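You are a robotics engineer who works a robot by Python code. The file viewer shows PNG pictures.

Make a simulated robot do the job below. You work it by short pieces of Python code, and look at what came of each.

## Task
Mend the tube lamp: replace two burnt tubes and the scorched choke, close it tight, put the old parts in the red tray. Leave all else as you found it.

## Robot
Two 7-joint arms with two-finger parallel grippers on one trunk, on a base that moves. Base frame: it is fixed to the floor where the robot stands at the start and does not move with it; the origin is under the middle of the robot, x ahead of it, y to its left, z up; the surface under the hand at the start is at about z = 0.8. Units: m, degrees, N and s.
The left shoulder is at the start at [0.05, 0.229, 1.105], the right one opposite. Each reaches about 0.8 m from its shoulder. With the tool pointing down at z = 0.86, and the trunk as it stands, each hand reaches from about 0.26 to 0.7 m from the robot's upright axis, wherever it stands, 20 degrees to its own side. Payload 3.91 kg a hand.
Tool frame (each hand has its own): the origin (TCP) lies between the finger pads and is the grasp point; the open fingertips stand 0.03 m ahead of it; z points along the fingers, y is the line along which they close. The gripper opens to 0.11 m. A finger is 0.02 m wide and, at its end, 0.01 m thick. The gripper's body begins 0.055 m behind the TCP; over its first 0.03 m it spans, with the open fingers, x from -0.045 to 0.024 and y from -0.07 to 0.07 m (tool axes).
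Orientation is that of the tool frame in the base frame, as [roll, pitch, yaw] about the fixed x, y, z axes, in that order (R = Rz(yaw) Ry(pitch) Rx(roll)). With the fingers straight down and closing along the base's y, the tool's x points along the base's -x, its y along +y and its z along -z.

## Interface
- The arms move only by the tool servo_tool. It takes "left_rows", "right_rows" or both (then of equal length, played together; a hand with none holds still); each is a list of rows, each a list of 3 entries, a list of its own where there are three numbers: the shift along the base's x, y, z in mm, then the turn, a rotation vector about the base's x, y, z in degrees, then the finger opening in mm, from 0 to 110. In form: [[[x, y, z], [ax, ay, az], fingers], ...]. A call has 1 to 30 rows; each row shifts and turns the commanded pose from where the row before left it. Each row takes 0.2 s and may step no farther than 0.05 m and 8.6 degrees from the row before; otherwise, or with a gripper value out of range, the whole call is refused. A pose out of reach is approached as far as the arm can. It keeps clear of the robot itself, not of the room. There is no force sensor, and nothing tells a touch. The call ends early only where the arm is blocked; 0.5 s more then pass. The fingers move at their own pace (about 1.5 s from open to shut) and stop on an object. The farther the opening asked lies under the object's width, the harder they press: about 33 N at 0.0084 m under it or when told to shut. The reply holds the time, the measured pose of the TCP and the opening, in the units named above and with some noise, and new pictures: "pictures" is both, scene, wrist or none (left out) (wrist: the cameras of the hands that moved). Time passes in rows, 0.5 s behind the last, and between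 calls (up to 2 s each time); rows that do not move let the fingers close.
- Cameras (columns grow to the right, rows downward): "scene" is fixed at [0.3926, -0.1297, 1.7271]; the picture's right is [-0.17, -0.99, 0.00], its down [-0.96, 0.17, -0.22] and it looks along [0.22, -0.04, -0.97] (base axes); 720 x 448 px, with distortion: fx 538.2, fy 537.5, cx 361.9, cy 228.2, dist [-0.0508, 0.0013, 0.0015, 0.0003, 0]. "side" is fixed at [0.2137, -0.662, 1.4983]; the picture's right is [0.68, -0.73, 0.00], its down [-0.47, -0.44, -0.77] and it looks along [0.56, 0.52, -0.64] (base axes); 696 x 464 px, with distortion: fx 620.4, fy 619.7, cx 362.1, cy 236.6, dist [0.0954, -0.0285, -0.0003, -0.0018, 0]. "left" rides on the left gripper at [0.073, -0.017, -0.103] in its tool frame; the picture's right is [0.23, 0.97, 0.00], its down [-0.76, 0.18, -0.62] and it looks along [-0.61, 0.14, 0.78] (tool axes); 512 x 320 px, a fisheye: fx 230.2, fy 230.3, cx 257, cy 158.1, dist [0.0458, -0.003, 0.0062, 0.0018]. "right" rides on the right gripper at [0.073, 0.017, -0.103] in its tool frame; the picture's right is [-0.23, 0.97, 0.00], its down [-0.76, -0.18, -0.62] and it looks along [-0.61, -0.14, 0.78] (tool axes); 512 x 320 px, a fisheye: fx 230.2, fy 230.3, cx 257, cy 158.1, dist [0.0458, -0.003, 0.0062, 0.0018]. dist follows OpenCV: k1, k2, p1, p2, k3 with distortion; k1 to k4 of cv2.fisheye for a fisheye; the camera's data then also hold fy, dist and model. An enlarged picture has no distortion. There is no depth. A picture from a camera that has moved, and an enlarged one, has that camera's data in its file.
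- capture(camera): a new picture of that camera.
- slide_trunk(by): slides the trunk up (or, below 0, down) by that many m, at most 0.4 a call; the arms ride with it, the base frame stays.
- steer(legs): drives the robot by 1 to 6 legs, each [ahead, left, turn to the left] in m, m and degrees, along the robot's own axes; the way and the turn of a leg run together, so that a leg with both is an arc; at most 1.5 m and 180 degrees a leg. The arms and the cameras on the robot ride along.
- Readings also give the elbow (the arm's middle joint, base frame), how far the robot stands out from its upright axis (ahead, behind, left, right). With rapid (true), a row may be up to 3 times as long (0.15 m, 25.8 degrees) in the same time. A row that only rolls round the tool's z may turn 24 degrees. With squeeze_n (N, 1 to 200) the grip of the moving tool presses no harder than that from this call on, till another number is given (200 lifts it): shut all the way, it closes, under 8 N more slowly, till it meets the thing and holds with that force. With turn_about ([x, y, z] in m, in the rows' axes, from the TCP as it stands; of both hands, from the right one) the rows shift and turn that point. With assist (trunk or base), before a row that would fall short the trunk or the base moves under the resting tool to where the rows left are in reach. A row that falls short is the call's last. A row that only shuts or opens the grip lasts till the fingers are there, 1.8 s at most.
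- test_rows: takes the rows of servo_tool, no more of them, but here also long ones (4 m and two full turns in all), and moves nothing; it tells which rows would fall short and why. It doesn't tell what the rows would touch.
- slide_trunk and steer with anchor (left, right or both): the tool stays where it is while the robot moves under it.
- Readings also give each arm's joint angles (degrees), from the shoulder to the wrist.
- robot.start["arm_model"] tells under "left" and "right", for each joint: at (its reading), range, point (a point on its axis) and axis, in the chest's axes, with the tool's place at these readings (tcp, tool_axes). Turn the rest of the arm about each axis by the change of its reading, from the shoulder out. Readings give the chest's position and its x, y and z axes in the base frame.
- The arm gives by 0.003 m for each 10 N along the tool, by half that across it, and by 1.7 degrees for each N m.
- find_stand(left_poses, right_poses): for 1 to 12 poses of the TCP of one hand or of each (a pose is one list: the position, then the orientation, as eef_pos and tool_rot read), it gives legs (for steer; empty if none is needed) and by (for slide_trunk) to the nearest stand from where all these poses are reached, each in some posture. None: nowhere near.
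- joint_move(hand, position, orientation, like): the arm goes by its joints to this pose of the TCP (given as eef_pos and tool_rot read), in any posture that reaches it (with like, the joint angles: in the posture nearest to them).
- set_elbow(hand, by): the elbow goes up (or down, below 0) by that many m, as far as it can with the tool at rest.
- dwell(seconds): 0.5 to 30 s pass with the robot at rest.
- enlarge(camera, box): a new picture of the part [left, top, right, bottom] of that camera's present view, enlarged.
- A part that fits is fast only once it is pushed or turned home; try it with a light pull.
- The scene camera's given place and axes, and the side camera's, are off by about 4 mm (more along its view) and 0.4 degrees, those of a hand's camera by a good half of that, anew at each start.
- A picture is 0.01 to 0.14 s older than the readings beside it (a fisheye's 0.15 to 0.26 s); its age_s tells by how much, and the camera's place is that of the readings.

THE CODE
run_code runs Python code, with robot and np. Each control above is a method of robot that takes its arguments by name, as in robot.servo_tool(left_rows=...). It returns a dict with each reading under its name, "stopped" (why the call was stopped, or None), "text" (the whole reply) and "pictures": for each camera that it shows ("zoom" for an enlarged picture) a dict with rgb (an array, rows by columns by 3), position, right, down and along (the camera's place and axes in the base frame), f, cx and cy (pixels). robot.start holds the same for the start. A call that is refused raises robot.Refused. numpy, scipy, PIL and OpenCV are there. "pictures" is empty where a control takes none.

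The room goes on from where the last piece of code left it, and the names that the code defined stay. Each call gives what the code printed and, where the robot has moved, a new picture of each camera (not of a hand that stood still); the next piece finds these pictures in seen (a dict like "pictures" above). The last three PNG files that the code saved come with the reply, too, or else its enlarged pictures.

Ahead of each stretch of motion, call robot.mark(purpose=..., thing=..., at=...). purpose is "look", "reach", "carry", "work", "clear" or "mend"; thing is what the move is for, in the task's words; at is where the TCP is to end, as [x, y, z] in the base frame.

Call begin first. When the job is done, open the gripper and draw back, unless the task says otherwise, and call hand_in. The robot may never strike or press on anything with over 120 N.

Request:
begin()

```text
The code runs in /workdir/runs/start0.
time_s: 0.0
left_eef_pos: [0.4157, 0.0308, 1.045]
left_tool_rot: [180.0, 0.0, -179.9]
left_grip_width: 0.1099
left_joint angles: [101.4, 19.5, -80.1, 96.6, -77.5, 102.1, -100.7]
left_elbow: [0.3433, 0.3172, 1.1677]
right_eef_pos: [0.3462, -0.3357, 1.0821]
right_tool_rot: [180.0, 0.0, 180.0]
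right_grip_width: 0.1099
right_joint angles: [-7.5, 120.0, 24.5, 116.7, -56.6, 89.4, -145.0]
right_elbow: [0.091, -0.4914, 1.2623]
trunk travel left (down, up): [-0.325, 0.178]
robot x, y, heading: [0.0006, 0.0026, -0.1]
stands out: [0.46, 0.295, 0.373, 0.568]
chest position: [-0.0001, 0.0008, 1.1044]
chest axes: [[1.0, 0.0, 0.0], [0.0, 1.0, 0.0], [0.0, 0.0, 1.0]]
at 0 s; pictures: scene, right, left, side
```

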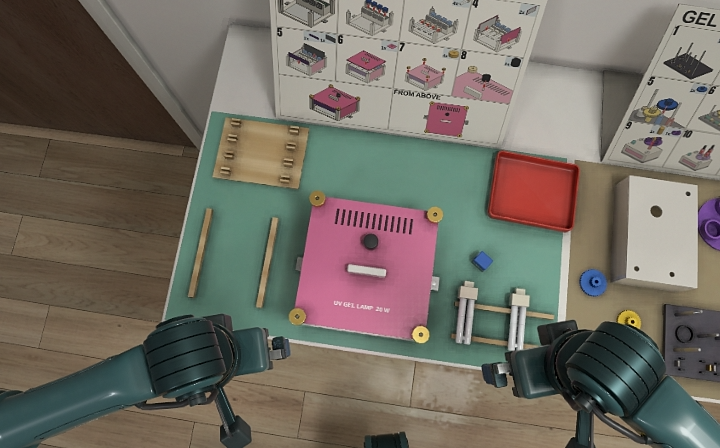

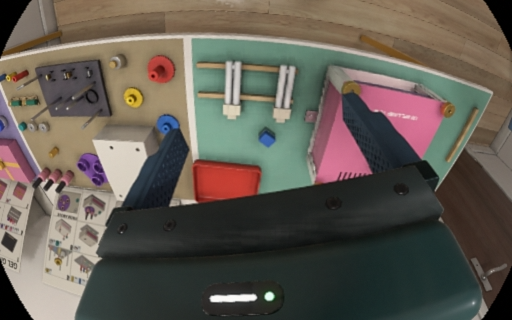

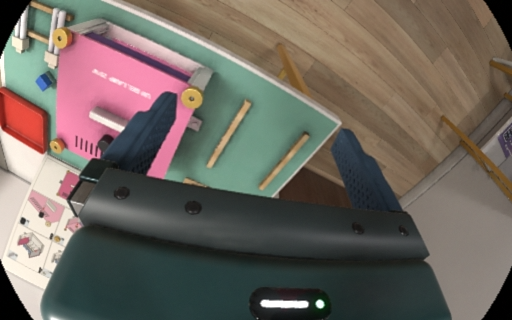

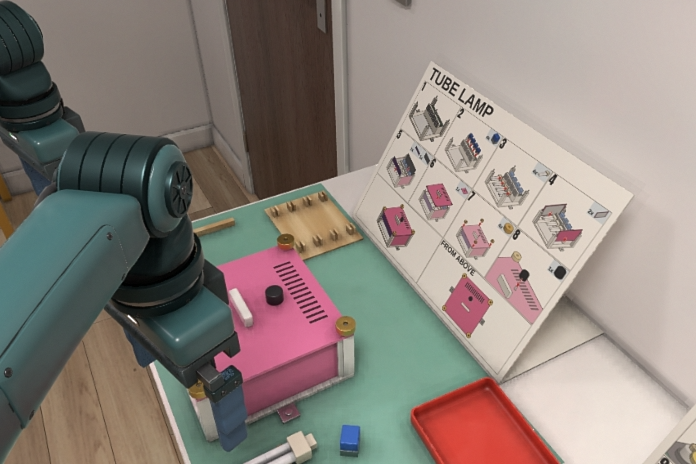

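```python
import PIL.Image as I, cv2
print(robot.start.keys())
def sv(p,name,sc=1):
    im=I.fromarray(p['rgb']); 
    if sc!=1: im=im.resize((int(im.width*sc),int(im.height*sc)),I.LANCZOS)
    im.save(name)
z=robot.enlarge(camera='side',box=[350,50,640,390]); print(z['text']); print({k:(v if k!='rgb' else v.shape) for k,v in z['pictures']['zoom'].items()})
sv(z['pictures']['zoom'],'a.png')
z=robot.enlarge(camera='scene',box=[265,0,550,150]); sv(z['pictures']['zoom'],'b.png')
z=robot.enlarge(camera='scene',box=[270,170,570,370]); sv(z['pictures']['zoom'],'c.png')
print(robot.start['arm_model'])
```

```text
dict_keys(['stopped', 'text', 'time_s', 'left_eef_pos', 'left_tool_rot', 'left_grip_width', 'left_joint angles', 'left_elbow', 'right_eef_pos', 'right_tool_rot', 'right_grip_width', 'right_joint angles', 'right_elbow', 'trunk travel left (down, up)', 'robot x, y, heading', 'stands out', 'chest position', 'chest axes', 'pictures', 'arm_model'])
1.36 times; it has an f, cx and cy of its own
{'position': array([ 0.2137, -0.662 ,  1.4983]), 'right': array([ 0.6835, -0.7299,  0.    ]), 'down': array([-0.4696, -0.4397, -0.7656]), 'along': array([ 0.5588,  0.5233, -0.6433]), 'f': 844.1, 'cx': 212.2, 'cy': 251.9, 'age_s': 0.075, 'rgb': (460, 696, 3)}
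{'left': {'at': [101.44, 19.54, -80.11, 96.64, -77.46, 102.14, -100.67], 'range': [[-66.0, 170.0], [-23.0, 147.0], [-147.0, 147.0], [2.0, 144.0], [-164.0, 164.0], [-115.0, 115.0], [-172.0, 172.0]], 'point': [[0.05, 0.1646, 0.0], [0.05, 0.229, 0.0], [0.1359, 0.2601, 0.0174], [0.3421, 0.3141, 0.0626], [0.3784, 0.2264, 0.0871], [0.4152, 0.0304, 0.13], [0.4152, 0.0304, 0.075]], 'axis': [[0.0, -1.0, 0.0], [-0.1983, 0.0, 0.9801], [-0.9237, -0.3345, -0.1869], [0.2517, -0.1619, -0.9542], [-0.1802, 0.9608, -0.2105], [0.9828, 0.1844, 0.0003], [-0.0004, 0.0001, 1.0]], 'slides': [False, False, False, False, False, False, False], 'tcp': [0.4153, 0.0304, -0.06], 'tool_axes': [[-1.0, 0.0007, -0.0004], [0.0007, 1.0, -0.0001], [0.0004, -0.0001, -1.0]]}, 'right': {'at': [-7.47, 120.01, 24.47, 116.66, -56.64, 89.37, -144.98], 'range': [[-66.0, 170.0], [-23.0, 147.0], [-147.0, 147.0], [2.0, 144.0], [-164.0, 164.0], [-115.0, 115.0], [-172.0, 172.0]], 'point': [[0.05, -0.1646, 0.0], [0.05, -0.229, 0.0], [0.056, -0.3095, 0.0461], [0.0891, -0.4933, 0.1585], [0.1774, -0.4518, 0.1685], [0.3445, -0.3348, 0.1663], [0.3445, -0.3348, 0.1113]], 'axis': [[0.0, -1.0, 0.0], [-0.9915, 0.0, 0.13], [0.065, -0.8659, 0.4959], [-0.3081, 0.4553, 0.8353], [0.819, 0.5737, -0.0106], [-0.5737, 0.819, 0.0003], [0.0002, 0.0005, -1.0]], 'slides': [False, False, False, False, False, False, False], 'tcp': [0.3446, -0.3347, -0.0237], 'tool_axes': [[-1.0, 0.0002, -0.0002], [0.0002, 1.0, 0.0005], [0.0002, 0.0005, -1.0]]}}
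at 0 s; pictures: a.png, b.png, c.png
```

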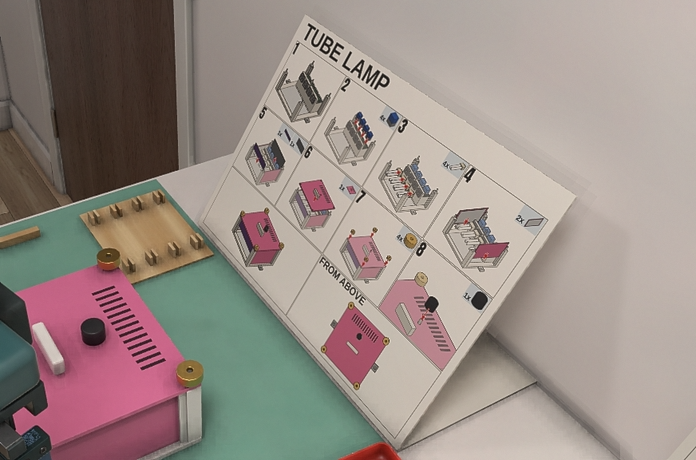

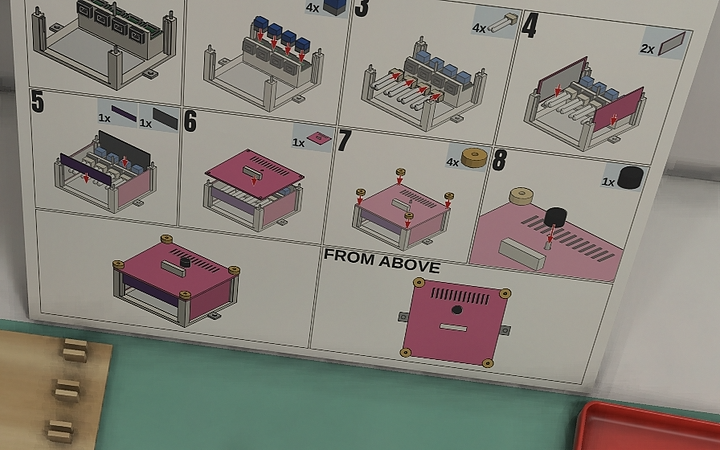

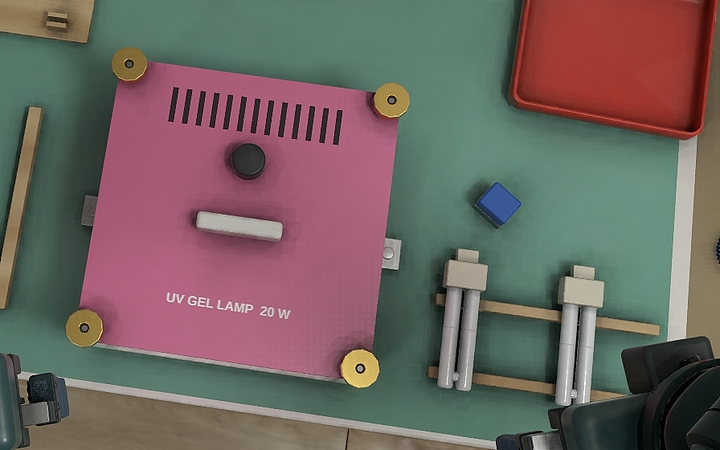

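```python
def Z(cam,box,name):
    z=robot.enlarge(camera=cam,box=box)['pictures']['zoom']; sv(z,name); return z
Z('scene',[270,0,410,87],'a.png');Z('scene',[400,0,540,87],'b.png');Z('scene',[380,50,530,143],'c.png')
```

```text
at 0 s; pictures: a.png, b.png, c.png
```

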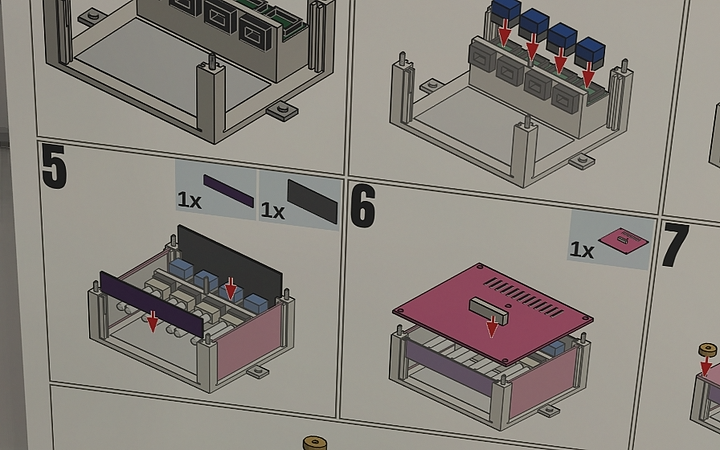

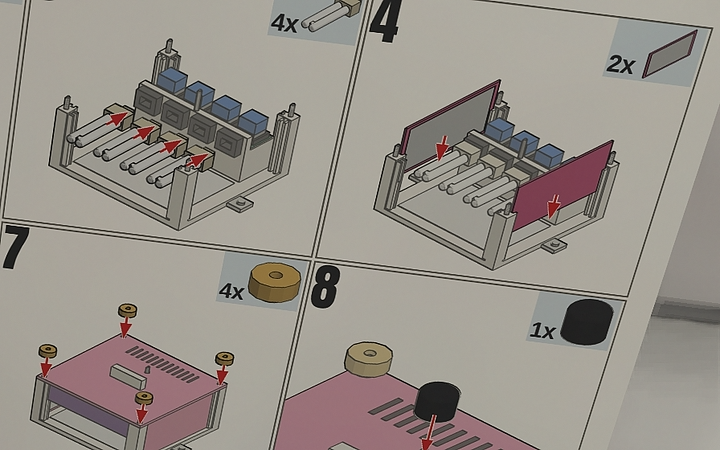

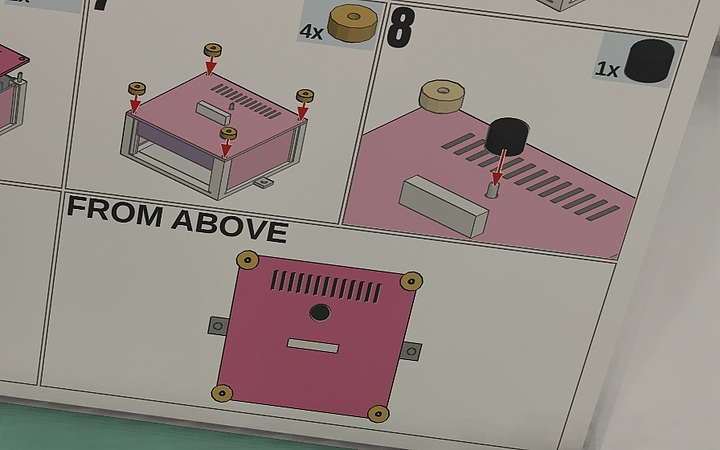

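```python
Z('side',[395,75,515,175],'a.png');Z('side',[470,140,610,260],'b.png');Z('side',[370,140,490,260],'c.png')
```

```text
at 0 s; pictures: a.png, b.png, c.png
```

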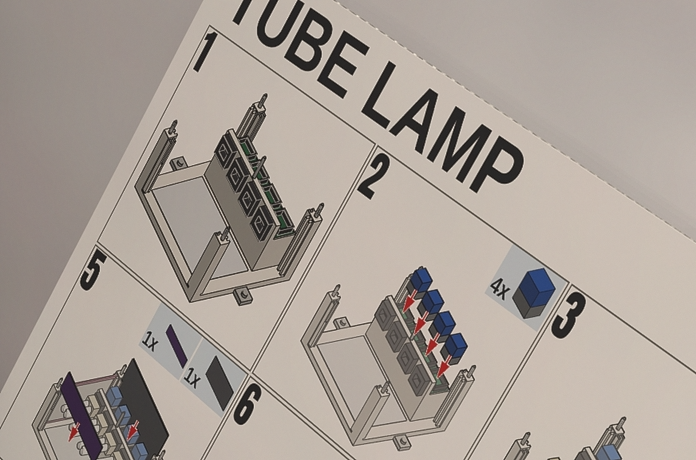

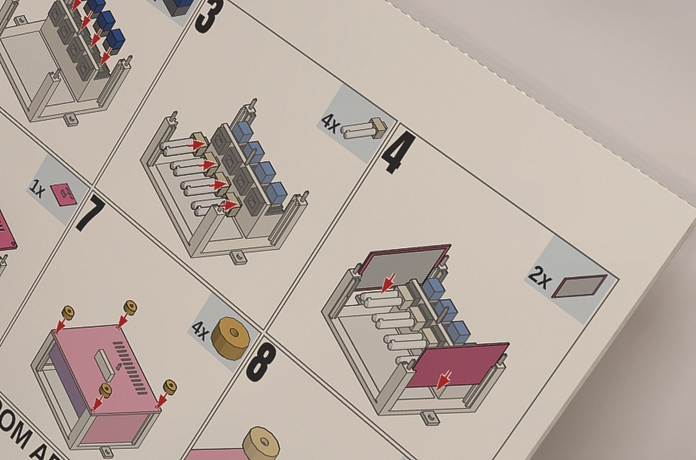

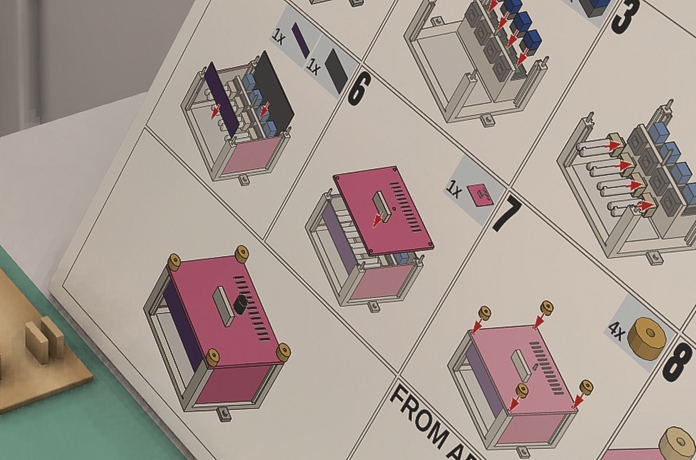

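```python
Zs={}
Zs['s_lamp']=Z('side',[170,220,370,450],'a.png');Zs['s_sp']=Z('side',[230,380,390,464],'b.png');Zs['s_rack']=Z('side',[180,170,380,290],'c.png')
for k,v in Zs.items(): print(k,{a:b for a,b in v.items() if a!='rgb'})
print({a:b for a,b in robot.start['pictures']['left'].items() if a!='rgb'})
```

```text
s_lamp {'position': array([ 0.2137, -0.662 ,  1.4983]), 'right': array([ 0.6835, -0.7299,  0.    ]), 'down': array([-0.4696, -0.4397, -0.7656]), 'along': array([ 0.5588,  0.5233, -0.6433]), 'f': 1250.6, 'cx': 531.5, 'cy': 33.4, 'age_s': 0.075}
s_sp {'position': array([ 0.2137, -0.662 ,  1.4983]), 'right': array([ 0.6835, -0.7299,  0.    ]), 'down': array([-0.4696, -0.4397, -0.7656]), 'along': array([ 0.5588,  0.5233, -0.6433]), 'f': 2724.0, 'cx': 573.8, 'cy': -571.5, 'age_s': 0.075}
s_rack {'position': array([ 0.2137, -0.662 ,  1.4983]), 'right': array([ 0.6835, -0.7299,  0.    ]), 'down': array([-0.4696, -0.4397, -0.7656]), 'along': array([ 0.5588,  0.5233, -0.6433]), 'f': 2177.4, 'cx': 632.9, 'cy': 252.9, 'age_s': 0.075}
{'position': array([0.3428, 0.0145, 1.148 ]), 'right': array([-0.2276,  0.9738,  0.0013]), 'down': array([0.7615, 0.1771, 0.6236]), 'along': array([ 0.6069,  0.1429, -0.7819]), 'f': 230.2, 'cx': 257.0, 'cy': 158.1, 'fy': 230.3, 'dist': array([ 0.0458, -0.003 ,  0.0062,  0.0018]), 'model': 'fisheye', 'age_s': 0.206}
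at 0 s; pictures: a.png, b.png, c.png
```

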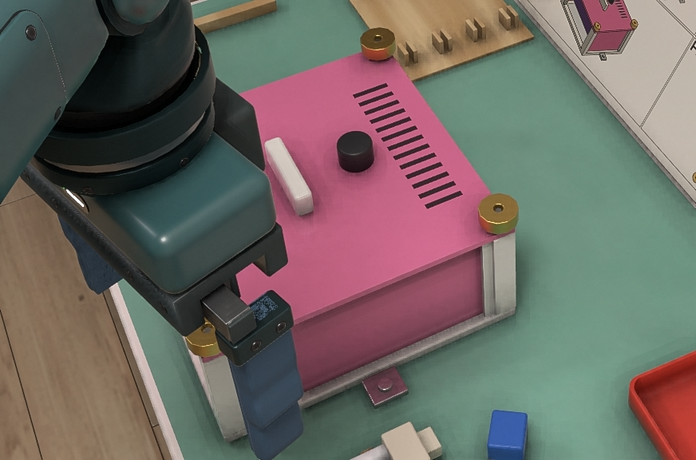

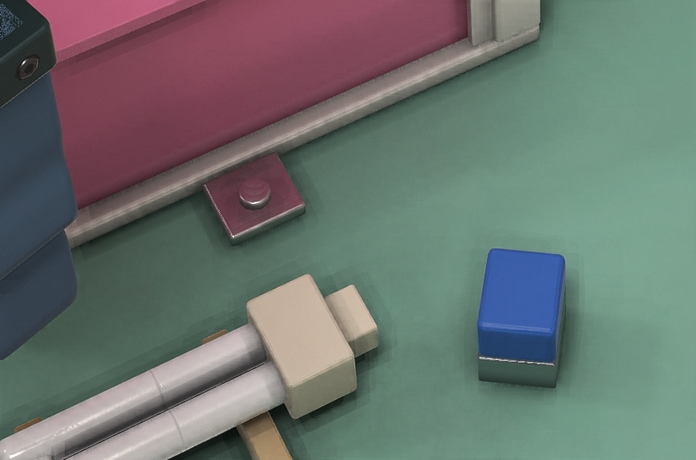

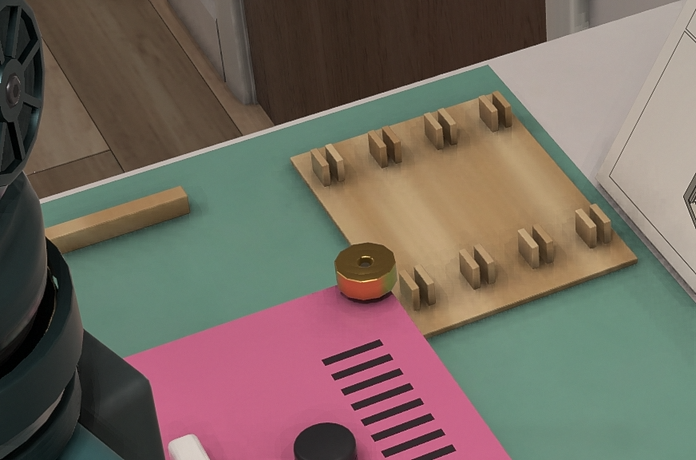

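```python
Zs['c_lamp']=Z('scene',[270,185,460,350],'a.png');Zs['c_sp']=Z('scene',[440,240,570,360],'b.png');Zs['c_rack']=Z('scene',[175,110,325,315],'c.png')
for k,v in Zs.items(): print(k,{a:b for a,b in v.items() if a!='rgb'})
```

```text
s_lamp {'position': array([ 0.2137, -0.662 ,  1.4983]), 'right': array([ 0.6835, -0.7299,  0.    ]), 'down': array([-0.4696, -0.4397, -0.7656]), 'along': array([ 0.5588,  0.5233, -0.6433]), 'f': 1250.6, 'cx': 531.5, 'cy': 33.4, 'age_s': 0.075}
s_sp {'position': array([ 0.2137, -0.662 ,  1.4983]), 'right': array([ 0.6835, -0.7299,  0.    ]), 'down': array([-0.4696, -0.4397, -0.7656]), 'along': array([ 0.5588,  0.5233, -0.6433]), 'f': 2724.0, 'cx': 573.8, 'cy': -571.5, 'age_s': 0.075}
s_rack {'position': array([ 0.2137, -0.662 ,  1.4983]), 'right': array([ 0.6835, -0.7299,  0.    ]), 'down': array([-0.4696, -0.4397, -0.7656]), 'along': array([ 0.5588,  0.5233, -0.6433]), 'f': 2177.4, 'cx': 632.9, 'cy': 252.9, 'age_s': 0.075}
c_lamp {'position': array([ 0.3926, -0.1297,  1.7271]), 'right': array([-0.1706, -0.9853,  0.    ]), 'down': array([-0.9603,  0.1663, -0.2239]), 'along': array([ 0.2206, -0.0382, -0.9746]), 'f': 1461.3, 'cx': 351.5, 'cy': 117.7, 'age_s': 0.092}
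c_sp {'position': array([ 0.3926, -0.1297,  1.7271]), 'right': array([-0.1706, -0.9853,  0.    ]), 'down': array([-0.9603,  0.1663, -0.2239]), 'along': array([ 0.2206, -0.0382, -0.9746]), 'f': 1996.4, 'cx': -174.9, 'cy': -43.8, 'age_s': 0.092}
c_rack {'position': array([ 0.3926, -0.1297,  1.7271]), 'right': array([-0.1706, -0.9853,  0.    ]), 'down': array([-0.9603,  0.1663, -0.2239]), 'along': array([ 0.2206, -0.0382, -0.9746]), 'f': 1170.0, 'cx': 605.2, 'cy': 259.9, 'age_s': 0.092}
at 0 s; pictures: a.png, b.png, c.png
```

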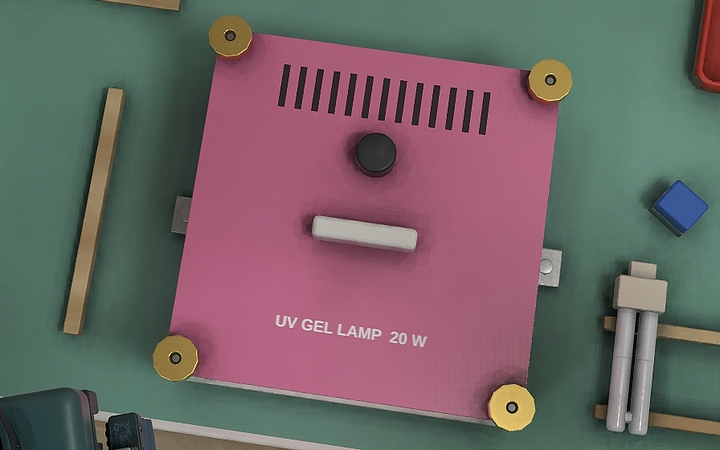

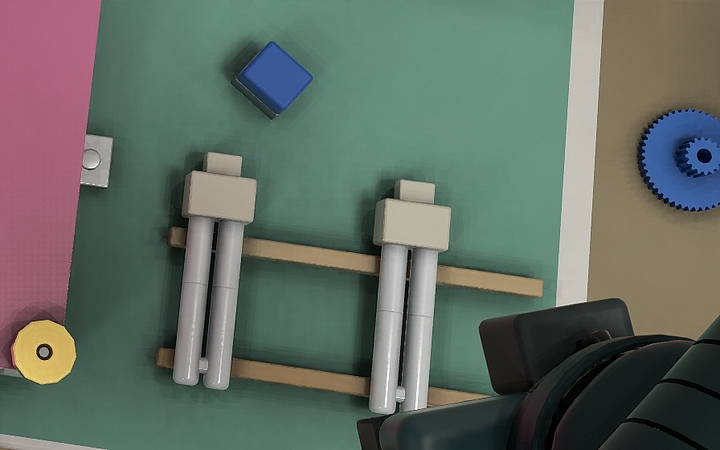

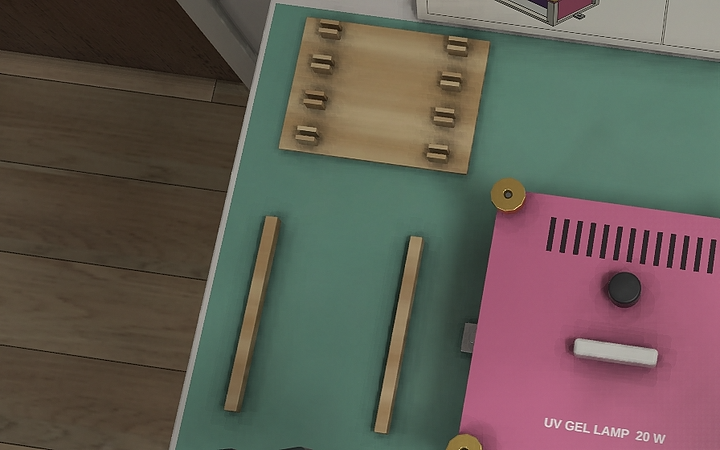

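```python
np.set_printoptions(precision=4,suppress=True,linewidth=150)
from scipy.spatial.transform import Rotation as Rot
def Rc(p): return np.stack([p['right'],p['down'],p['along']],1)
def Km(p): return np.array([[p['f'],0,p['cx']],[0,p.get('fy',p['f']),p['cy']],[0,0,1.]])
def ray(p,uv):
    uv=np.array(uv,float).reshape(1,1,2)
    if p.get('model')=='fisheye': n=cv2.fisheye.undistortPoints(uv,Km(p),np.array(p['dist'],float))[0,0]
    elif 'dist' in p: n=cv2.undistortPoints(uv,Km(p),np.array(p['dist'],float))[0,0]
    else: n=(uv[0,0]-[p['cx'],p['cy']])/p['f']
    d=Rc(p)@np.array([n[0],n[1],1.]); return np.array(p['position']),d/np.linalg.norm(d)
def proj(p,X):
    X=np.atleast_2d(np.array(X,float)); c=(X-p['position'])@Rc(p)
    if p.get('model')=='fisheye': uv=cv2.fisheye.projectPoints(c.reshape(-1,1,3),np.zeros(3),np.zeros(3),Km(p),np.array(p['dist'],float))[0].reshape(-1,2)
    elif 'dist' in p: uv=cv2.projectPoints(c,np.zeros(3),np.zeros(3),Km(p),np.array(p['dist'],float))[0].reshape(-1,2)
    else: uv=c[:,:2]/c[:,2:]*p['f']+[p['cx'],p['cy']]
    return uv
def onz(p,uv,z):
    o,d=ray(p,uv); return o+d*(z-o[2])/d[2]
def tri(*obs):
    A=np.zeros((3,3));b=np.zeros(3);rs=[]
    for p,uv in obs:
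        o,d=ray(p,uv);M=np.eye(3)-np.outer(d,d);A+=M;b+=M@o;rs.append((o,M))
    X=np.linalg.solve(A,b); return X,np.array([np.linalg.norm(M@(X-o))*1000 for o,M in rs]).round(1)
S=Zs
print('nut BL',tri((S['c_lamp'],(230.5,35.5)),(S['s_lamp'],(377.5,38.5))))
print('nut BR',tri((S['c_lamp'],(550.5,79.5)),(S['s_lamp'],(498.5,207.5))))
print('knob',tri((S['c_lamp'],(376,152.5)),(S['s_lamp'],(355,144))))
print('bolt',tri((S['c_lamp'],(546.5,266.5)),(S['s_sp'],(254.5,190))))
print('choke',tri((S['c_sp'],(275,77)),(S['s_sp'],(523,290))))
print('rack corner',tri((S['c_rack'],(467.5,173)),(S['s_rack'],(426,336))))
print('rack corner',tri((S['c_rack'],(490,41)),(S['s_rack'],(637,259))))
print('rack corner',tri((S['c_rack'],(279,149)),(S['s_rack'],(290,158))))
print('rail',tri((S['c_rack'],(272,216)),(S['s_rack'],(184,191))))
print('tube base',tri((S['c_sp'],(221,198)),(S['s_sp'],(301,332))))
print('handle',tri((S['c_lamp'],(365,231)),(S['s_lamp'],(288,170))))
P0=robot.start['pictures']
sv(P0['left'],'a.png',2);sv(P0['right'],'b.png',2)
```

```text
nut BL (array([ 0.6422, -0.1022,  0.9071]), array([3.6, 3.6]))
nut BR (array([ 0.5847, -0.2812,  0.9066]), array([4., 4.]))
knob (array([ 0.559 , -0.1737,  0.9083]), array([3.8, 3.8]))
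bolt (array([ 0.4881, -0.2715,  0.8115]), array([4., 4.]))
choke (array([ 0.5098, -0.3595,  0.8283]), array([4.8, 4.8]))
rack corner (array([ 0.6973, -0.069 ,  0.8071]), array([5.3, 5.3]))
rack corner (array([ 0.8076, -0.104 ,  0.8074]), array([3.8, 3.8]))
rack corner (array([0.7423, 0.0814, 0.8092]), array([4., 4.]))
rail (array([0.6835, 0.0918, 0.8162]), array([3.3, 3.3]))
tube base (array([ 0.4599, -0.3234,  0.8267]), array([4.4, 4.4]))
handle (array([ 0.515 , -0.1593,  0.9074]), array([3.1, 3.1]))
at 0 s; pictures: a.png, b.png
```

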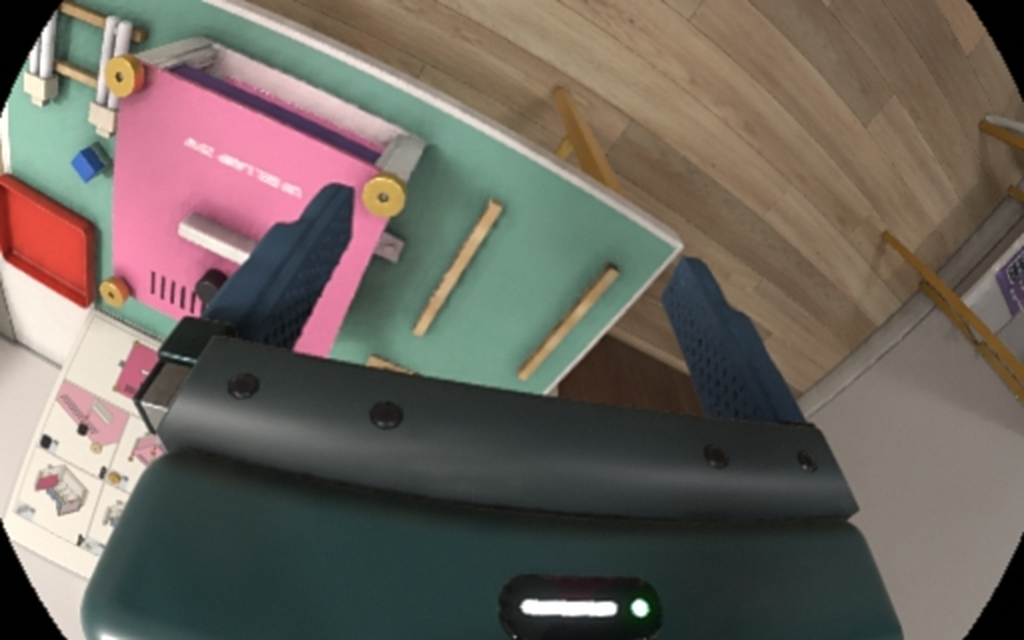

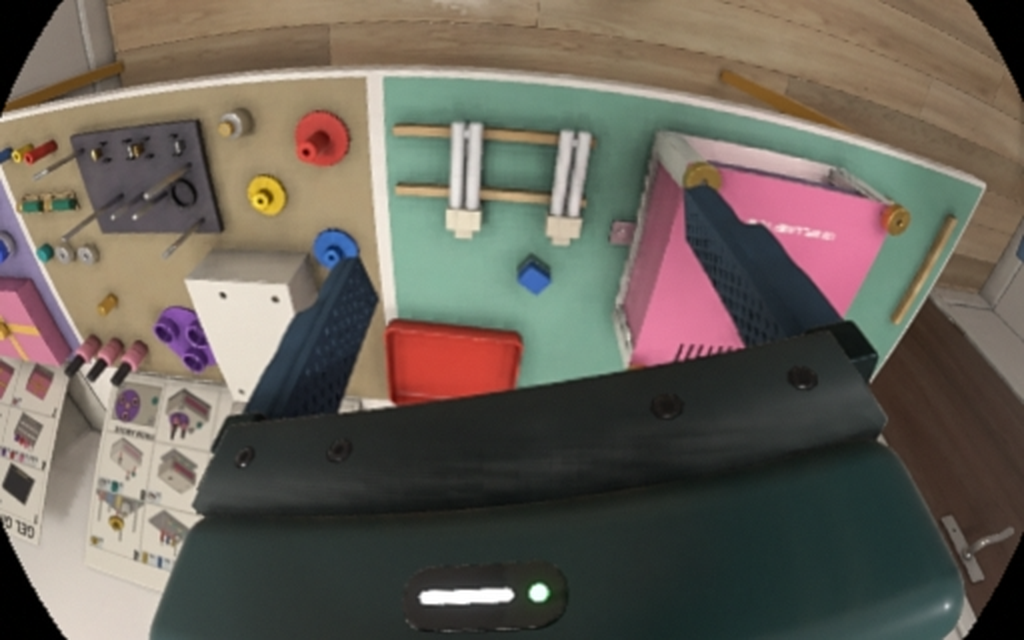

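```python
from PIL import ImageDraw
CUR={k:P0[k] for k in P0}
SZ={'scene':(720,448),'side':(696,464),'left':(512,320),'right':(512,320)}
def look(cam,X,k=6):
    p=robot.capture(camera=cam)['pictures'][cam]
    uv=proj(p,X)[0];W,H=SZ[cam];w,h=W/k/2,H/k/2
    c=np.clip(uv,[w,h],[W-w,H-h])
    z=robot.enlarge(camera=cam,box=[int(c[0]-w),int(c[1]-h),int(c[0]+w),int(c[1]+h)])['pictures']['zoom']
    z['cam']=cam; return z
r=robot.capture(camera='left'); print(r.keys(), r['text'])
N0={'BL':[0.6422,-0.1022,0.907],'BR':[0.5847,-0.2812,0.907]}
N0['FL']=onz(S['c_lamp'],(175.5,358),0.907);N0['FR']=onz(S['c_lamp'],(512,407.5),0.907)
print(N0)
V0={}
for cam,ks in [('scene','BL BR FL FR'),('side','BL BR'),('left','FL FR BR'),('right','FL FR')]:
    for k in ks.split(): V0[cam,k]=look(cam,N0[k])
def tiles(items,name,half=70,sc=1.5,cols=4):
    T=int(2*half*sc);rows=(len(items)+cols-1)//cols
    im=I.new('RGB',(T*cols,T*rows))
    for i,(lab,p,X) in enumerate(items):
        uv=proj(p,X)[0].round().astype(int)
        t=I.fromarray(p['rgb']).crop((uv[0]-half,uv[1]-half,uv[0]+half,uv[1]+half)).resize((T,T),I.BICUBIC)
        d=ImageDraw.Draw(t);d.text((2,2),f'{lab} {uv[0]-half},{uv[1]-half}',fill=(255,255,255))
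        im.paste(t,((i%cols)*T,(i//cols)*T))
    im.save(name)
tiles([(str(k),p,N0[k[1]]) for k,p in V0.items()],'a.png',half=100,sc=1.25)
for k,p in V0.items(): print(k,{a:b for a,b in p.items() if a!='rgb'})
```

```text
dict_keys(['stopped', 'text', 'taken', 'pictures']) taken
{'BL': [0.6422, -0.1022, 0.907], 'BR': [0.5847, -0.2812, 0.907], 'FL': array([ 0.4601, -0.0423,  0.907 ]), 'FR': array([ 0.4018, -0.221 ,  0.907 ])}
('scene', 'BL') {'position': array([ 0.3926, -0.1297,  1.7271]), 'right': array([-0.1706, -0.9853,  0.    ]), 'down': array([-0.9603,  0.1663, -0.2239]), 'along': array([ 0.2206, -0.0382, -0.9746]), 'f': 3214.2, 'cx': 629.0, 'cy': 421.3, 'age_s': 0.092, 'cam': 'scene'}
('scene', 'BR') {'position': array([ 0.3926, -0.1297,  1.7271]), 'right': array([-0.1706, -0.9853,  0.    ]), 'down': array([-0.9603,  0.1663, -0.2239]), 'along': array([ 0.2206, -0.0382, -0.9746]), 'f': 3214.2, 'cx': -78.1, 'cy': 325.4, 'age_s': 0.092, 'cam': 'scene'}
('scene', 'FL') {'position': array([ 0.3926, -0.1297,  1.7271]), 'right': array([-0.1706, -0.9853,  0.    ]), 'down': array([-0.9603,  0.1663, -0.2239]), 'along': array([ 0.2206, -0.0382, -0.9746]), 'f': 3210.1, 'cx': 748.9, 'cy': -301.0, 'age_s': 0.092, 'cam': 'scene'}
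('scene', 'FR') {'position': array([ 0.3926, -0.1297,  1.7271]), 'right': array([-0.1706, -0.9853,  0.    ]), 'down': array([-0.9603,  0.1663, -0.2239]), 'along': array([ 0.2206, -0.0382, -0.9746]), 'f': 3214.7, 'cx': 11.2, 'cy': -409.9, 'age_s': 0.092, 'cam': 'scene'}
('side', 'BL') {'position': array([ 0.2137, -0.662 ,  1.4983]), 'right': array([ 0.6835, -0.7299,  0.    ]), 'down': array([-0.4696, -0.4397, -0.7656]), 'along': array([ 0.5588,  0.5233, -0.6433]), 'f': 3701.5, 'cx': 817.6, 'cy': 212.5, 'age_s': 0.075, 'cam': 'side'}
('side', 'BR') {'position': array([ 0.2137, -0.662 ,  1.4983]), 'right': array([ 0.6835, -0.7299,  0.    ]), 'down': array([-0.4696, -0.4397, -0.7656]), 'along': array([ 0.5588,  0.5233, -0.6433]), 'f': 3717.2, 'cx': 467.6, 'cy': -289.8, 'age_s': 0.075, 'cam': 'side'}
('left', 'FL') {'position': array([0.3428, 0.0145, 1.148 ]), 'right': array([-0.2276,  0.9738,  0.0013]), 'down': array([0.7615, 0.1771, 0.6236]), 'along': array([ 0.6069,  0.1429, -0.7819]), 'f': 1168.9, 'cx': 660.9, 'cy': 604.6, 'age_s': 0.206, 'cam': 'left'}
('left', 'FR') {'position': array([0.3428, 0.0145, 1.148 ]), 'right': array([-0.2276,  0.9738,  0.0013]), 'down': array([0.7615, 0.1771, 0.6236]), 'along': array([ 0.6069,  0.1429, -0.7819]), 'f': 314.7, 'cx': 674.6, 'cy': 674.6, 'age_s': 0.206, 'cam': 'left'}
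('left', 'BR') {'position': array([0.3428, 0.0145, 1.148 ]), 'right': array([-0.2276,  0.9738,  0.0013]), 'down': array([0.7615, 0.1771, 0.6236]), 'along': array([ 0.6069,  0.1429, -0.7819]), 'f': 614.9, 'cx': 1026.8, 'cy': 303.9, 'age_s': 0.206, 'cam': 'left'}
('right', 'FL') {'position': array([ 0.271 , -0.3168,  1.1839]), 'right': array([0.2273, 0.9738, 0.0002]), 'down': array([ 0.7618, -0.1779,  0.6228]), 'along': array([ 0.6065, -0.1415, -0.7824]), 'f': 643.1, 'cx': -471.9, 'cy': 447.2, 'age_s': 0.189, 'cam': 'right'}
('right', 'FR') {'position': array([ 0.271 , -0.3168,  1.1839]), 'right': array([0.2273, 0.9738, 0.0002]), 'down': array([ 0.7618, -0.1779,  0.6228]), 'along': array([ 0.6065, -0.1415, -0.7824]), 'f': 1094.0, 'cx': -243.6, 'cy': 624.1, 'age_s': 0.189, 'cam': 'right'}
at 0 s; pictures: a.png
```

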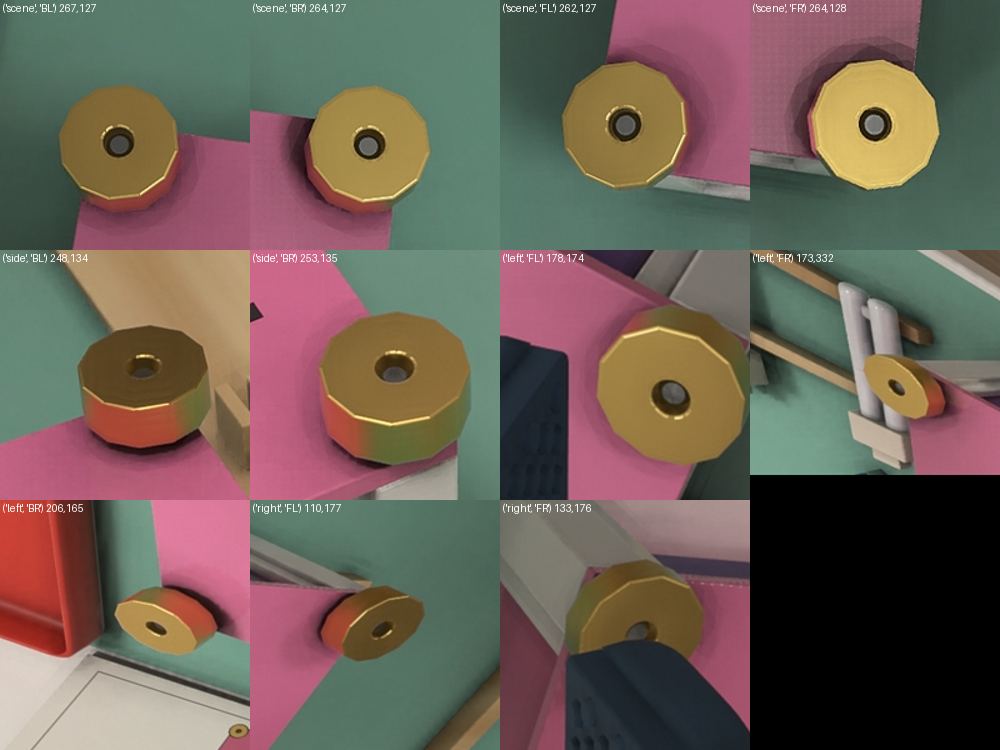

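```python
from scipy.optimize import least_squares
OBS=[]
def ob(name,p,uv,cam=None,s=1.0):
    q={k:v for k,v in p.items() if k!='rgb'}
    if cam: q['cam']=cam
    OBS.append((name,q,np.array(uv,float),s))
for k,uv in {('scene','BL'):(361.8,240.2),('scene','BR'):(359.2,241.8),('scene','FL'):(361.6,226.6),('scene','FR'):(364.8,227.2),('side','BL'):(363.2,226.8),('side','BR'):(369,228.6),('left','FL'):(314,291.6),('left','FR'):(289.8,441.6),('left','BR'):(330.8,267.4),('right','FL'):(215.6,280.2),('right','FR'):(245.8,283.2)}.items():
    ob('n'+k[1],V0[k],np.array(uv)-0.5)
CAMS=['scene','side','left','right']; CAL={c:np.zeros(6) for c in CAMS}
def fix(p,cam=None,cal=None):
    if p.get('fixed'): return p
    c=(cal or CAL)[cam or p['cam']]; R=Rc(p); R2=R@Rot.from_rotvec(c[3:]).as_matrix()
    q=dict(p); q['position']=np.array(p['position'])+R@c[:3]; q['right'],q['down'],q['along']=R2.T; q['fixed']=True; q['cam']=cam or p['cam']; return q
KNOWN={}; EXTRA=[]
def BA(verbose=True):
    global CAL,LM
    names=sorted({o[0] for o in OBS})
    X0=[]
    for n in names:
        oo=[(o[1],o[2]) for o in OBS if o[0]==n]
        X0.append(KNOWN[n][0] if n in KNOWN else tri(*oo)[0])
    dirs=[Rc(o[1]).T@ray(o[1],o[2])[1] for o in OBS]
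    def un(x): return {c:x[6*i:6*i+6] for i,c in enumerate(CAMS)},{n:x[24+3*i:27+3*i] for i,n in enumerate(names)}
    def res(x,det=False):
        cal,L=un(x);r=[];D=[]
        for (n,p,uv,s),dc in zip(OBS,dirs):
            q=fix(p,cal=cal);d=Rc(q)@dc;v=L[n]-q['position'];e=v-d*(d@v)
            sg=s*(0.0003 if p['cam'] in('scene','side') else np.hypot(0.0003,0.0012*np.linalg.norm(v)))
            r+=list(e/sg);D.append((n,p['cam'],(e*1000).round(1)))
        for c in CAMS:
            k=1 if c in('scene','side') else .6
            r+=list(cal[c]/(k*np.array([.003,.003,.005,.005,.005,.005])))
        for n,(X,sg) in KNOWN.items():
            if n in L: r+=list((L[n]-X)/sg)
        for f in EXTRA: r+=list(f(L,cal))
        return D if det else np.array(r)
    s=least_squares(res,np.r_[np.zeros(24),np.ravel(X0)],x_scale=0.001)
    CAL,LM=un(s.x); sd=np.sqrt(np.diag(np.linalg.inv(s.jac.T@s.jac)))
    if verbose:
        for c in CAMS: print(c,(CAL[c][:3]*1000).round(1),np.degrees(CAL[c][3:]).round(2))
        for i,n in enumerate(names): print(n,LM[n],(sd[24+3*i:27+3*i]*1000).round(1))
        print('cost',s.cost,'worst',sorted(res(s.x,True),key=lambda d:-np.linalg.norm(d[2]))[:5])
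def nutc(L,cal):
    z=np.array([L['n'+k][2] for k in('BL','BR','FL','FR')]); return np.r_[(z-z.mean())/0.0002,(L['nBL']-L['nBR']-L['nFL']+L['nFR'])[:2]/0.0003,((L['nBL']-L['nBR'])@(L['nBL']-L['nFL']))/0.19/0.0003]
EXTRA.append(nutc)
BA()
Z('scene',[320,380,450,448],'a.png')
G={'railL':onz(fix(S['c_rack'],'scene'),(231,410),0.815),'railR':onz(fix(S['c_rack'],'scene'),(380,432),0.815),'t1':[0.46,-0.3234,0.827],'t2':onz(fix(S['c_sp'],'scene'),(413,226),0.827),'bolt':[0.4881,-0.2715,0.81],'choke':[0.5098,-0.3595,0.828]}
V1={}
for cam,ks in [('scene','railL railR t1 t2 bolt choke'),('side','t1 bolt choke'),('left','railL railR'),('right','t1 t2 bolt choke')]:
    for k in ks.split(): V1[cam,k]=look(cam,G[k])
tiles([(str(k),fix(p),G[k[1]]) for k,p in V1.items()],'b.png',half=125,sc=1)
```

```text
scene [-1.9 -1.2 -3.8] [ 0.18 -0.26 -0.11]
side [-2.4 -0.1  1.8] [-0.03 -0.22  0.07]
left [-0.8 -0.3  1.1] [-0.03 -0.04  0.03]
right [-0.7 -0.  -0. ] [-0.   -0.01 -0.01]
nBL [ 0.6454 -0.0946  0.9028] [2.6 1.6 2.7]
nBR [ 0.5871 -0.2755  0.9028] [2.3 1.5 2.7]
nFL [ 0.4645 -0.0363  0.9028] [1.9 1.6 2.7]
nFR [ 0.4061 -0.2172  0.9029] [1.8 1.3 2.7]
cost 2.854438541656889 worst [('nFR', 'left', array([-0. ,  0.2, -0.1])), ('nBL', 'scene', array([ 0. ,  0.1, -0.1])), ('nBL', 'side', array([ 0.1,  0. , -0.1])), ('nBR', 'side', array([ 0. ,  0.1, -0.1])), ('nFL', 'left', array([-0. , -0.1,  0.1]))]
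at 0 s; pictures: a.png, b.png
```

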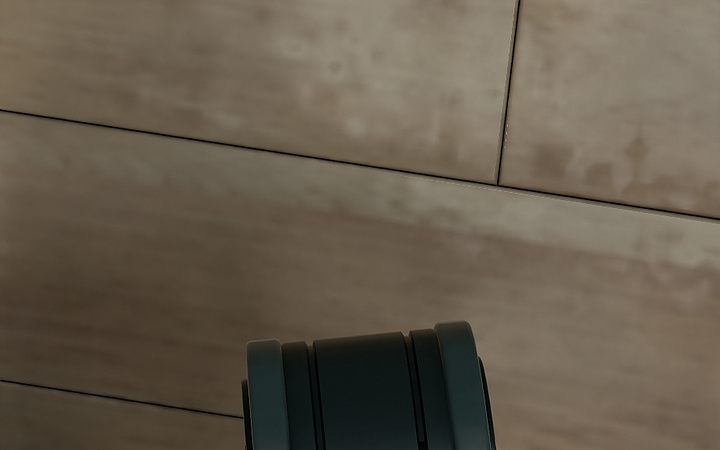

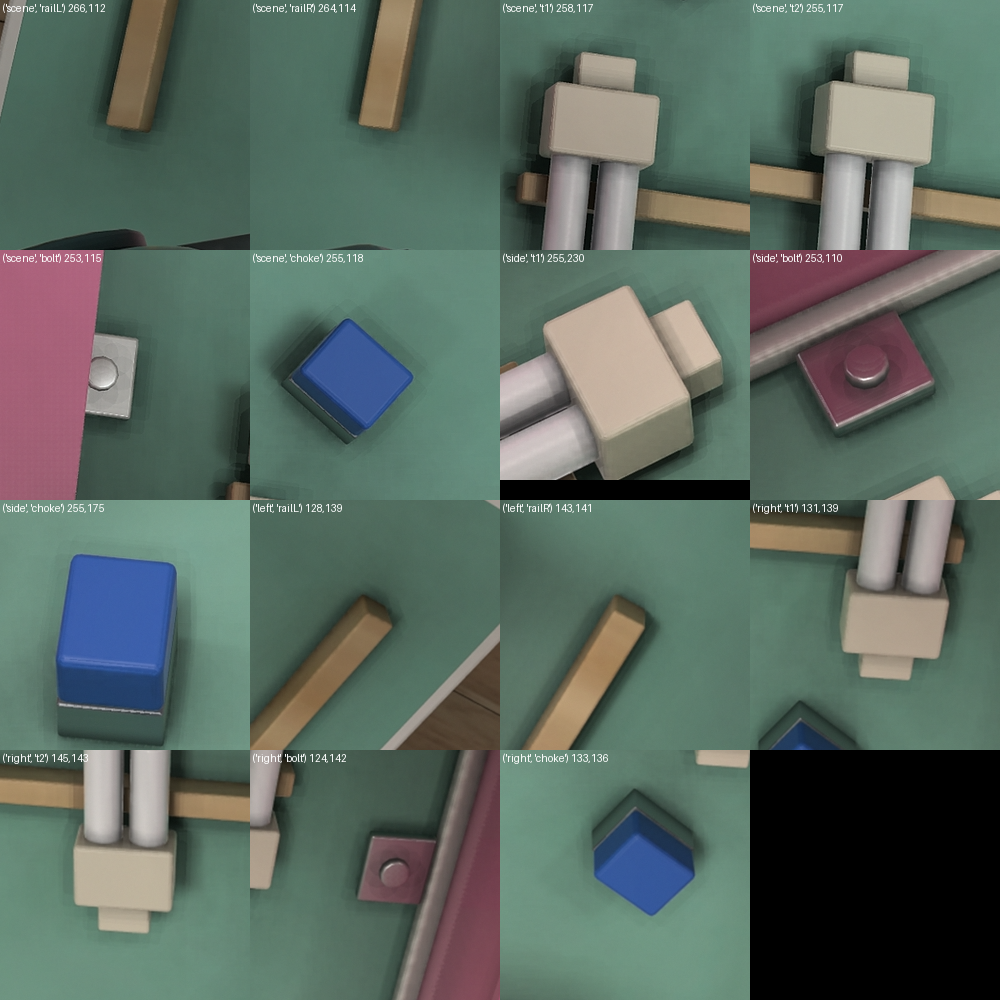

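```python
for k,uv in {('scene','t1'):(362,241),('scene','t2'):(385,240),('scene','bolt'):(356,237),('scene','choke'):(361,242.5),('side','t1'):(371.7,341.7),('side','bolt'):(370,223),('side','choke'):(373,287),('right','t1'):(274,264),('right','t2'):(269,271.5),('right','bolt'):(268,265),('right','choke'):(277.5,260.3)}.items():
    ob(k[1],V1[k],np.array(uv)-0.5,s=1.5)
BA()
def setframe():
    global C,PSI,U,V,RL
    C=np.mean([LM['n'+k] for k in('BL','BR','FL','FR')],0);C[2]=0
    a=LM['nBL']+LM['nBR']-LM['nFL']-LM['nFR'];b=LM['nBL']-LM['nBR']+LM['nFL']-LM['nFR']
    PSI=(np.arctan2(a[1],a[0])+np.arctan2(-b[0],b[1]))/2
    RL=Rot.from_euler('z',PSI).as_matrix();U,V=RL[:,0],RL[:,1]
def W(u,v=None,z=None):
    x=np.array(u,float) if v is None else np.array([u,v,z],float)
    return C+x@RL.T
def Lf(X): return (np.array(X)-C)@RL
setframe(); print(C,np.degrees(PSI))
for n in LM: print(n,Lf(LM[n]))
tg=W(-0.43,0,0)[:2]; th=PSI
al=Rot.from_euler('z',-th/2).as_matrix()[:2,:2]@tg/np.sinc(th/2/np.pi)
print(tg,al)
robot.mark(purpose='reach',thing='tube lamp',at=W(-0.014,0.03,1.045).tolist())
ST=robot.steer(legs=[[float(al[0]),float(al[1]),float(np.degrees(th))]]); print(ST['text'])
```

```text
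scene [-2.  -1.1 -3.8] [ 0.19 -0.27 -0.15]
side [-2.3  0.   2.6] [-0.02 -0.23  0.1 ]
left [-0.7 -0.3  1.3] [-0.03 -0.03  0.02]
right [-0.8  0.1 -0.5] [ 0.02 -0.05  0.  ]
bolt [ 0.4906 -0.2656  0.8064] [2.1 1.5 3.3]
choke [ 0.5119 -0.3546  0.8252] [2.2 1.7 3.2]
nBL [ 0.6456 -0.0944  0.9026] [2.6 1.5 2.6]
nBR [ 0.5874 -0.2753  0.9026] [2.3 1.5 2.6]
nFL [ 0.4646 -0.0361  0.9026] [1.9 1.5 2.6]
nFR [ 0.4063 -0.2172  0.9026] [1.7 1.3 2.6]
t1 [ 0.4619 -0.3182  0.8242] [2.  1.6 3.2]
t2 [ 0.4347 -0.4011  0.8266] [2.  2.  4.3]
cost 4.2204527347026675 worst [('choke', 'right', array([-0.3, -0.3, -0.2])), ('t1', 'right', array([-0.2,  0.4, -0.1])), ('choke', 'scene', array([ 0.3, -0.1,  0. ])), ('choke', 'side', array([-0.2,  0.2, -0.1])), ('bolt', 'scene', array([-0.2,  0.1, -0.1]))]
[ 0.526  -0.1558  0.    ] -17.835351187865694
bolt [-0.0001 -0.1154  0.8064]
choke [ 0.0476 -0.1936  0.8252]
nBL [0.0951 0.0951 0.9026]
nBR [ 0.0951 -0.095   0.9026]
nFL [-0.0951  0.0951  0.9026]
nFR [-0.0951 -0.0951  0.9026]
t1 [-0.0112 -0.1742  0.8242]
t2 [-0.0117 -0.2615  0.8266]
[ 0.1166 -0.0241] [ 0.1194 -0.0057]
time_s: 1.7
left_eef_pos: [0.519, -0.1266, 1.045]
left_tool_rot: [180.0, 0.0, 161.6]
left_grip_width: 0.1099
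left_joint angles: [101.4, 19.5, -80.1, 96.6, -77.5, 102.1, -100.7]
left_elbow: [0.5395, 0.1664, 1.1675]
right_eef_pos: [0.3374, -0.4513, 1.0815]
right_tool_rot: [179.9, 0.0, 161.7]
right_grip_width: 0.1099
right_joint angles: [-7.5, 120.0, 24.5, 116.7, -56.6, 89.4, -145.0]
right_elbow: [0.0451, -0.5186, 1.2633]
trunk travel left (down, up): [-0.325, 0.178]
robot x, y, heading: [0.1154, -0.025, -18.4]
stands out: [0.46, 0.295, 0.373, 0.568]
chest position: [0.1156, -0.0256, 1.104]
chest axes: [[0.9491, -0.3149, -0.0002], [0.3149, 0.9491, 0.0001], [0.0002, -0.0002, 1.0]]
at 2 s; pictures: scene, right, left, side
```

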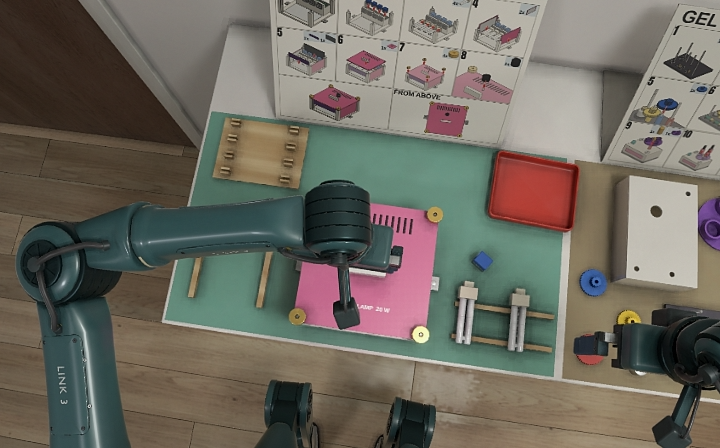

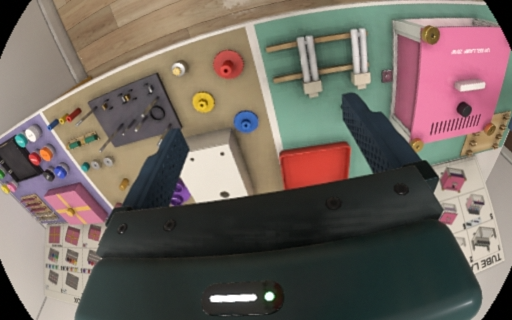

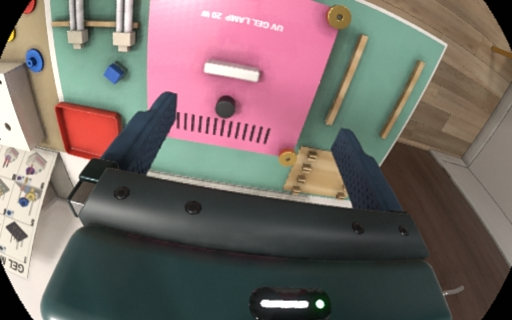

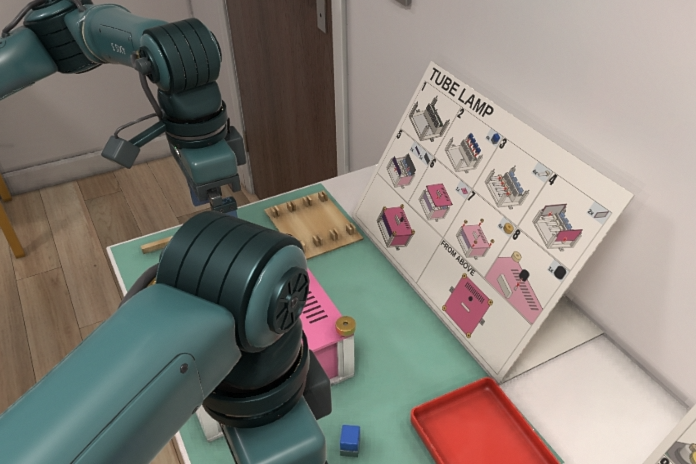

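```python
G.update({'n'+k:LM['n'+k] for k in('BL','BR','FL','FR')}); G.update({k:LM[k] for k in('t1','t2','bolt','choke')})
G['knob']=tri((fix(S['c_lamp'],'scene'),(376,152.5)),(fix(S['s_lamp'],'side'),(355,144)))[0]
G['handle']=tri((fix(S['c_lamp'],'scene'),(365,231)),(fix(S['s_lamp'],'side'),(288,170)))[0]
print(Lf(G['knob']),Lf(G['handle']))
V2={}
for cam,ks in [('left','nFL nBL knob handle t1 choke'),('right','nFR nBR nBL knob handle t1 t2 bolt choke')]:
    for k in ks.split(): V2[cam,k]=look(cam,G[k])
def tiles(items,name,half=70,sc=1.5,cols=4):
    T=int(2*half*sc);rows=(len(items)+cols-1)//cols
    im=I.new('RGB',(T*cols,T*rows));offs=[]
    for i,(lab,p,X) in enumerate(items):
        f=proj(p,X)[0];uv=f.round().astype(int)
        t=I.fromarray(p['rgb']).crop((uv[0]-half,uv[1]-half,uv[0]+half,uv[1]+half)).resize((T,T),I.BICUBIC)
        d=ImageDraw.Draw(t);d.text((2,2),f'{i} {lab}',fill=(255,255,255))
        c=(f-uv+half+0.5)*sc; d.line([c[0]-4,c[1],c[0]+4,c[1]],fill=(255,0,0));d.line([c[0],c[1]-4,c[0],c[1]+4],fill=(255,0,0))
        im.paste(t,((i%cols)*T,(i//cols)*T));offs.append(uv-half)
    im.save(name)
    def back(x,y):
        i=int(y//T)*cols+int(x//T); return i,offs[i]+np.array([x%T,y%T])/sc-0.5
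    return back
K2=list(V2)
bk=tiles([(str(k),fix(V2[k]),G[k[1]]) for k in K2],'a.png',half=100,sc=1.25)
for k in K2: print(k,V2[k]['position'],V2[k]['along'])
```

```text
[ 0.0371 -0.0002  0.9045] [-0.0096 -0.0003  0.9038]
('left', 'nFL') [ 0.4429 -0.118   1.1482] [ 0.6201 -0.057  -0.7825]
('left', 'nBL') [ 0.4429 -0.118   1.1482] [ 0.6201 -0.057  -0.7825]
('left', 'knob') [ 0.4429 -0.118   1.1482] [ 0.6201 -0.057  -0.7825]
('left', 'handle') [ 0.4429 -0.118   1.1482] [ 0.6201 -0.057  -0.7825]
('left', 't1') [ 0.4429 -0.118   1.1482] [ 0.6201 -0.057  -0.7825]
('left', 'choke') [ 0.4429 -0.118   1.1482] [ 0.6201 -0.057  -0.7825]
('right', 'nFR') [ 0.272  -0.411   1.1841] [ 0.5314 -0.3263 -0.7818]
('right', 'nBR') [ 0.272  -0.411   1.1841] [ 0.5314 -0.3263 -0.7818]
('right', 'nBL') [ 0.272  -0.411   1.1841] [ 0.5314 -0.3263 -0.7818]
('right', 'knob') [ 0.272  -0.411   1.1841] [ 0.5314 -0.3263 -0.7818]
('right', 'handle') [ 0.272  -0.411   1.1841] [ 0.5314 -0.3263 -0.7818]
('right', 't1') [ 0.272  -0.411   1.1841] [ 0.5314 -0.3263 -0.7818]
('right', 't2') [ 0.272  -0.411   1.1841] [ 0.5314 -0.3263 -0.7818]
('right', 'bolt') [ 0.272  -0.411   1.1841] [ 0.5314 -0.3263 -0.7818]
('right', 'choke') [ 0.272  -0.411   1.1841] [ 0.5314 -0.3263 -0.7818]
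at 2 s; pictures: a.png
```

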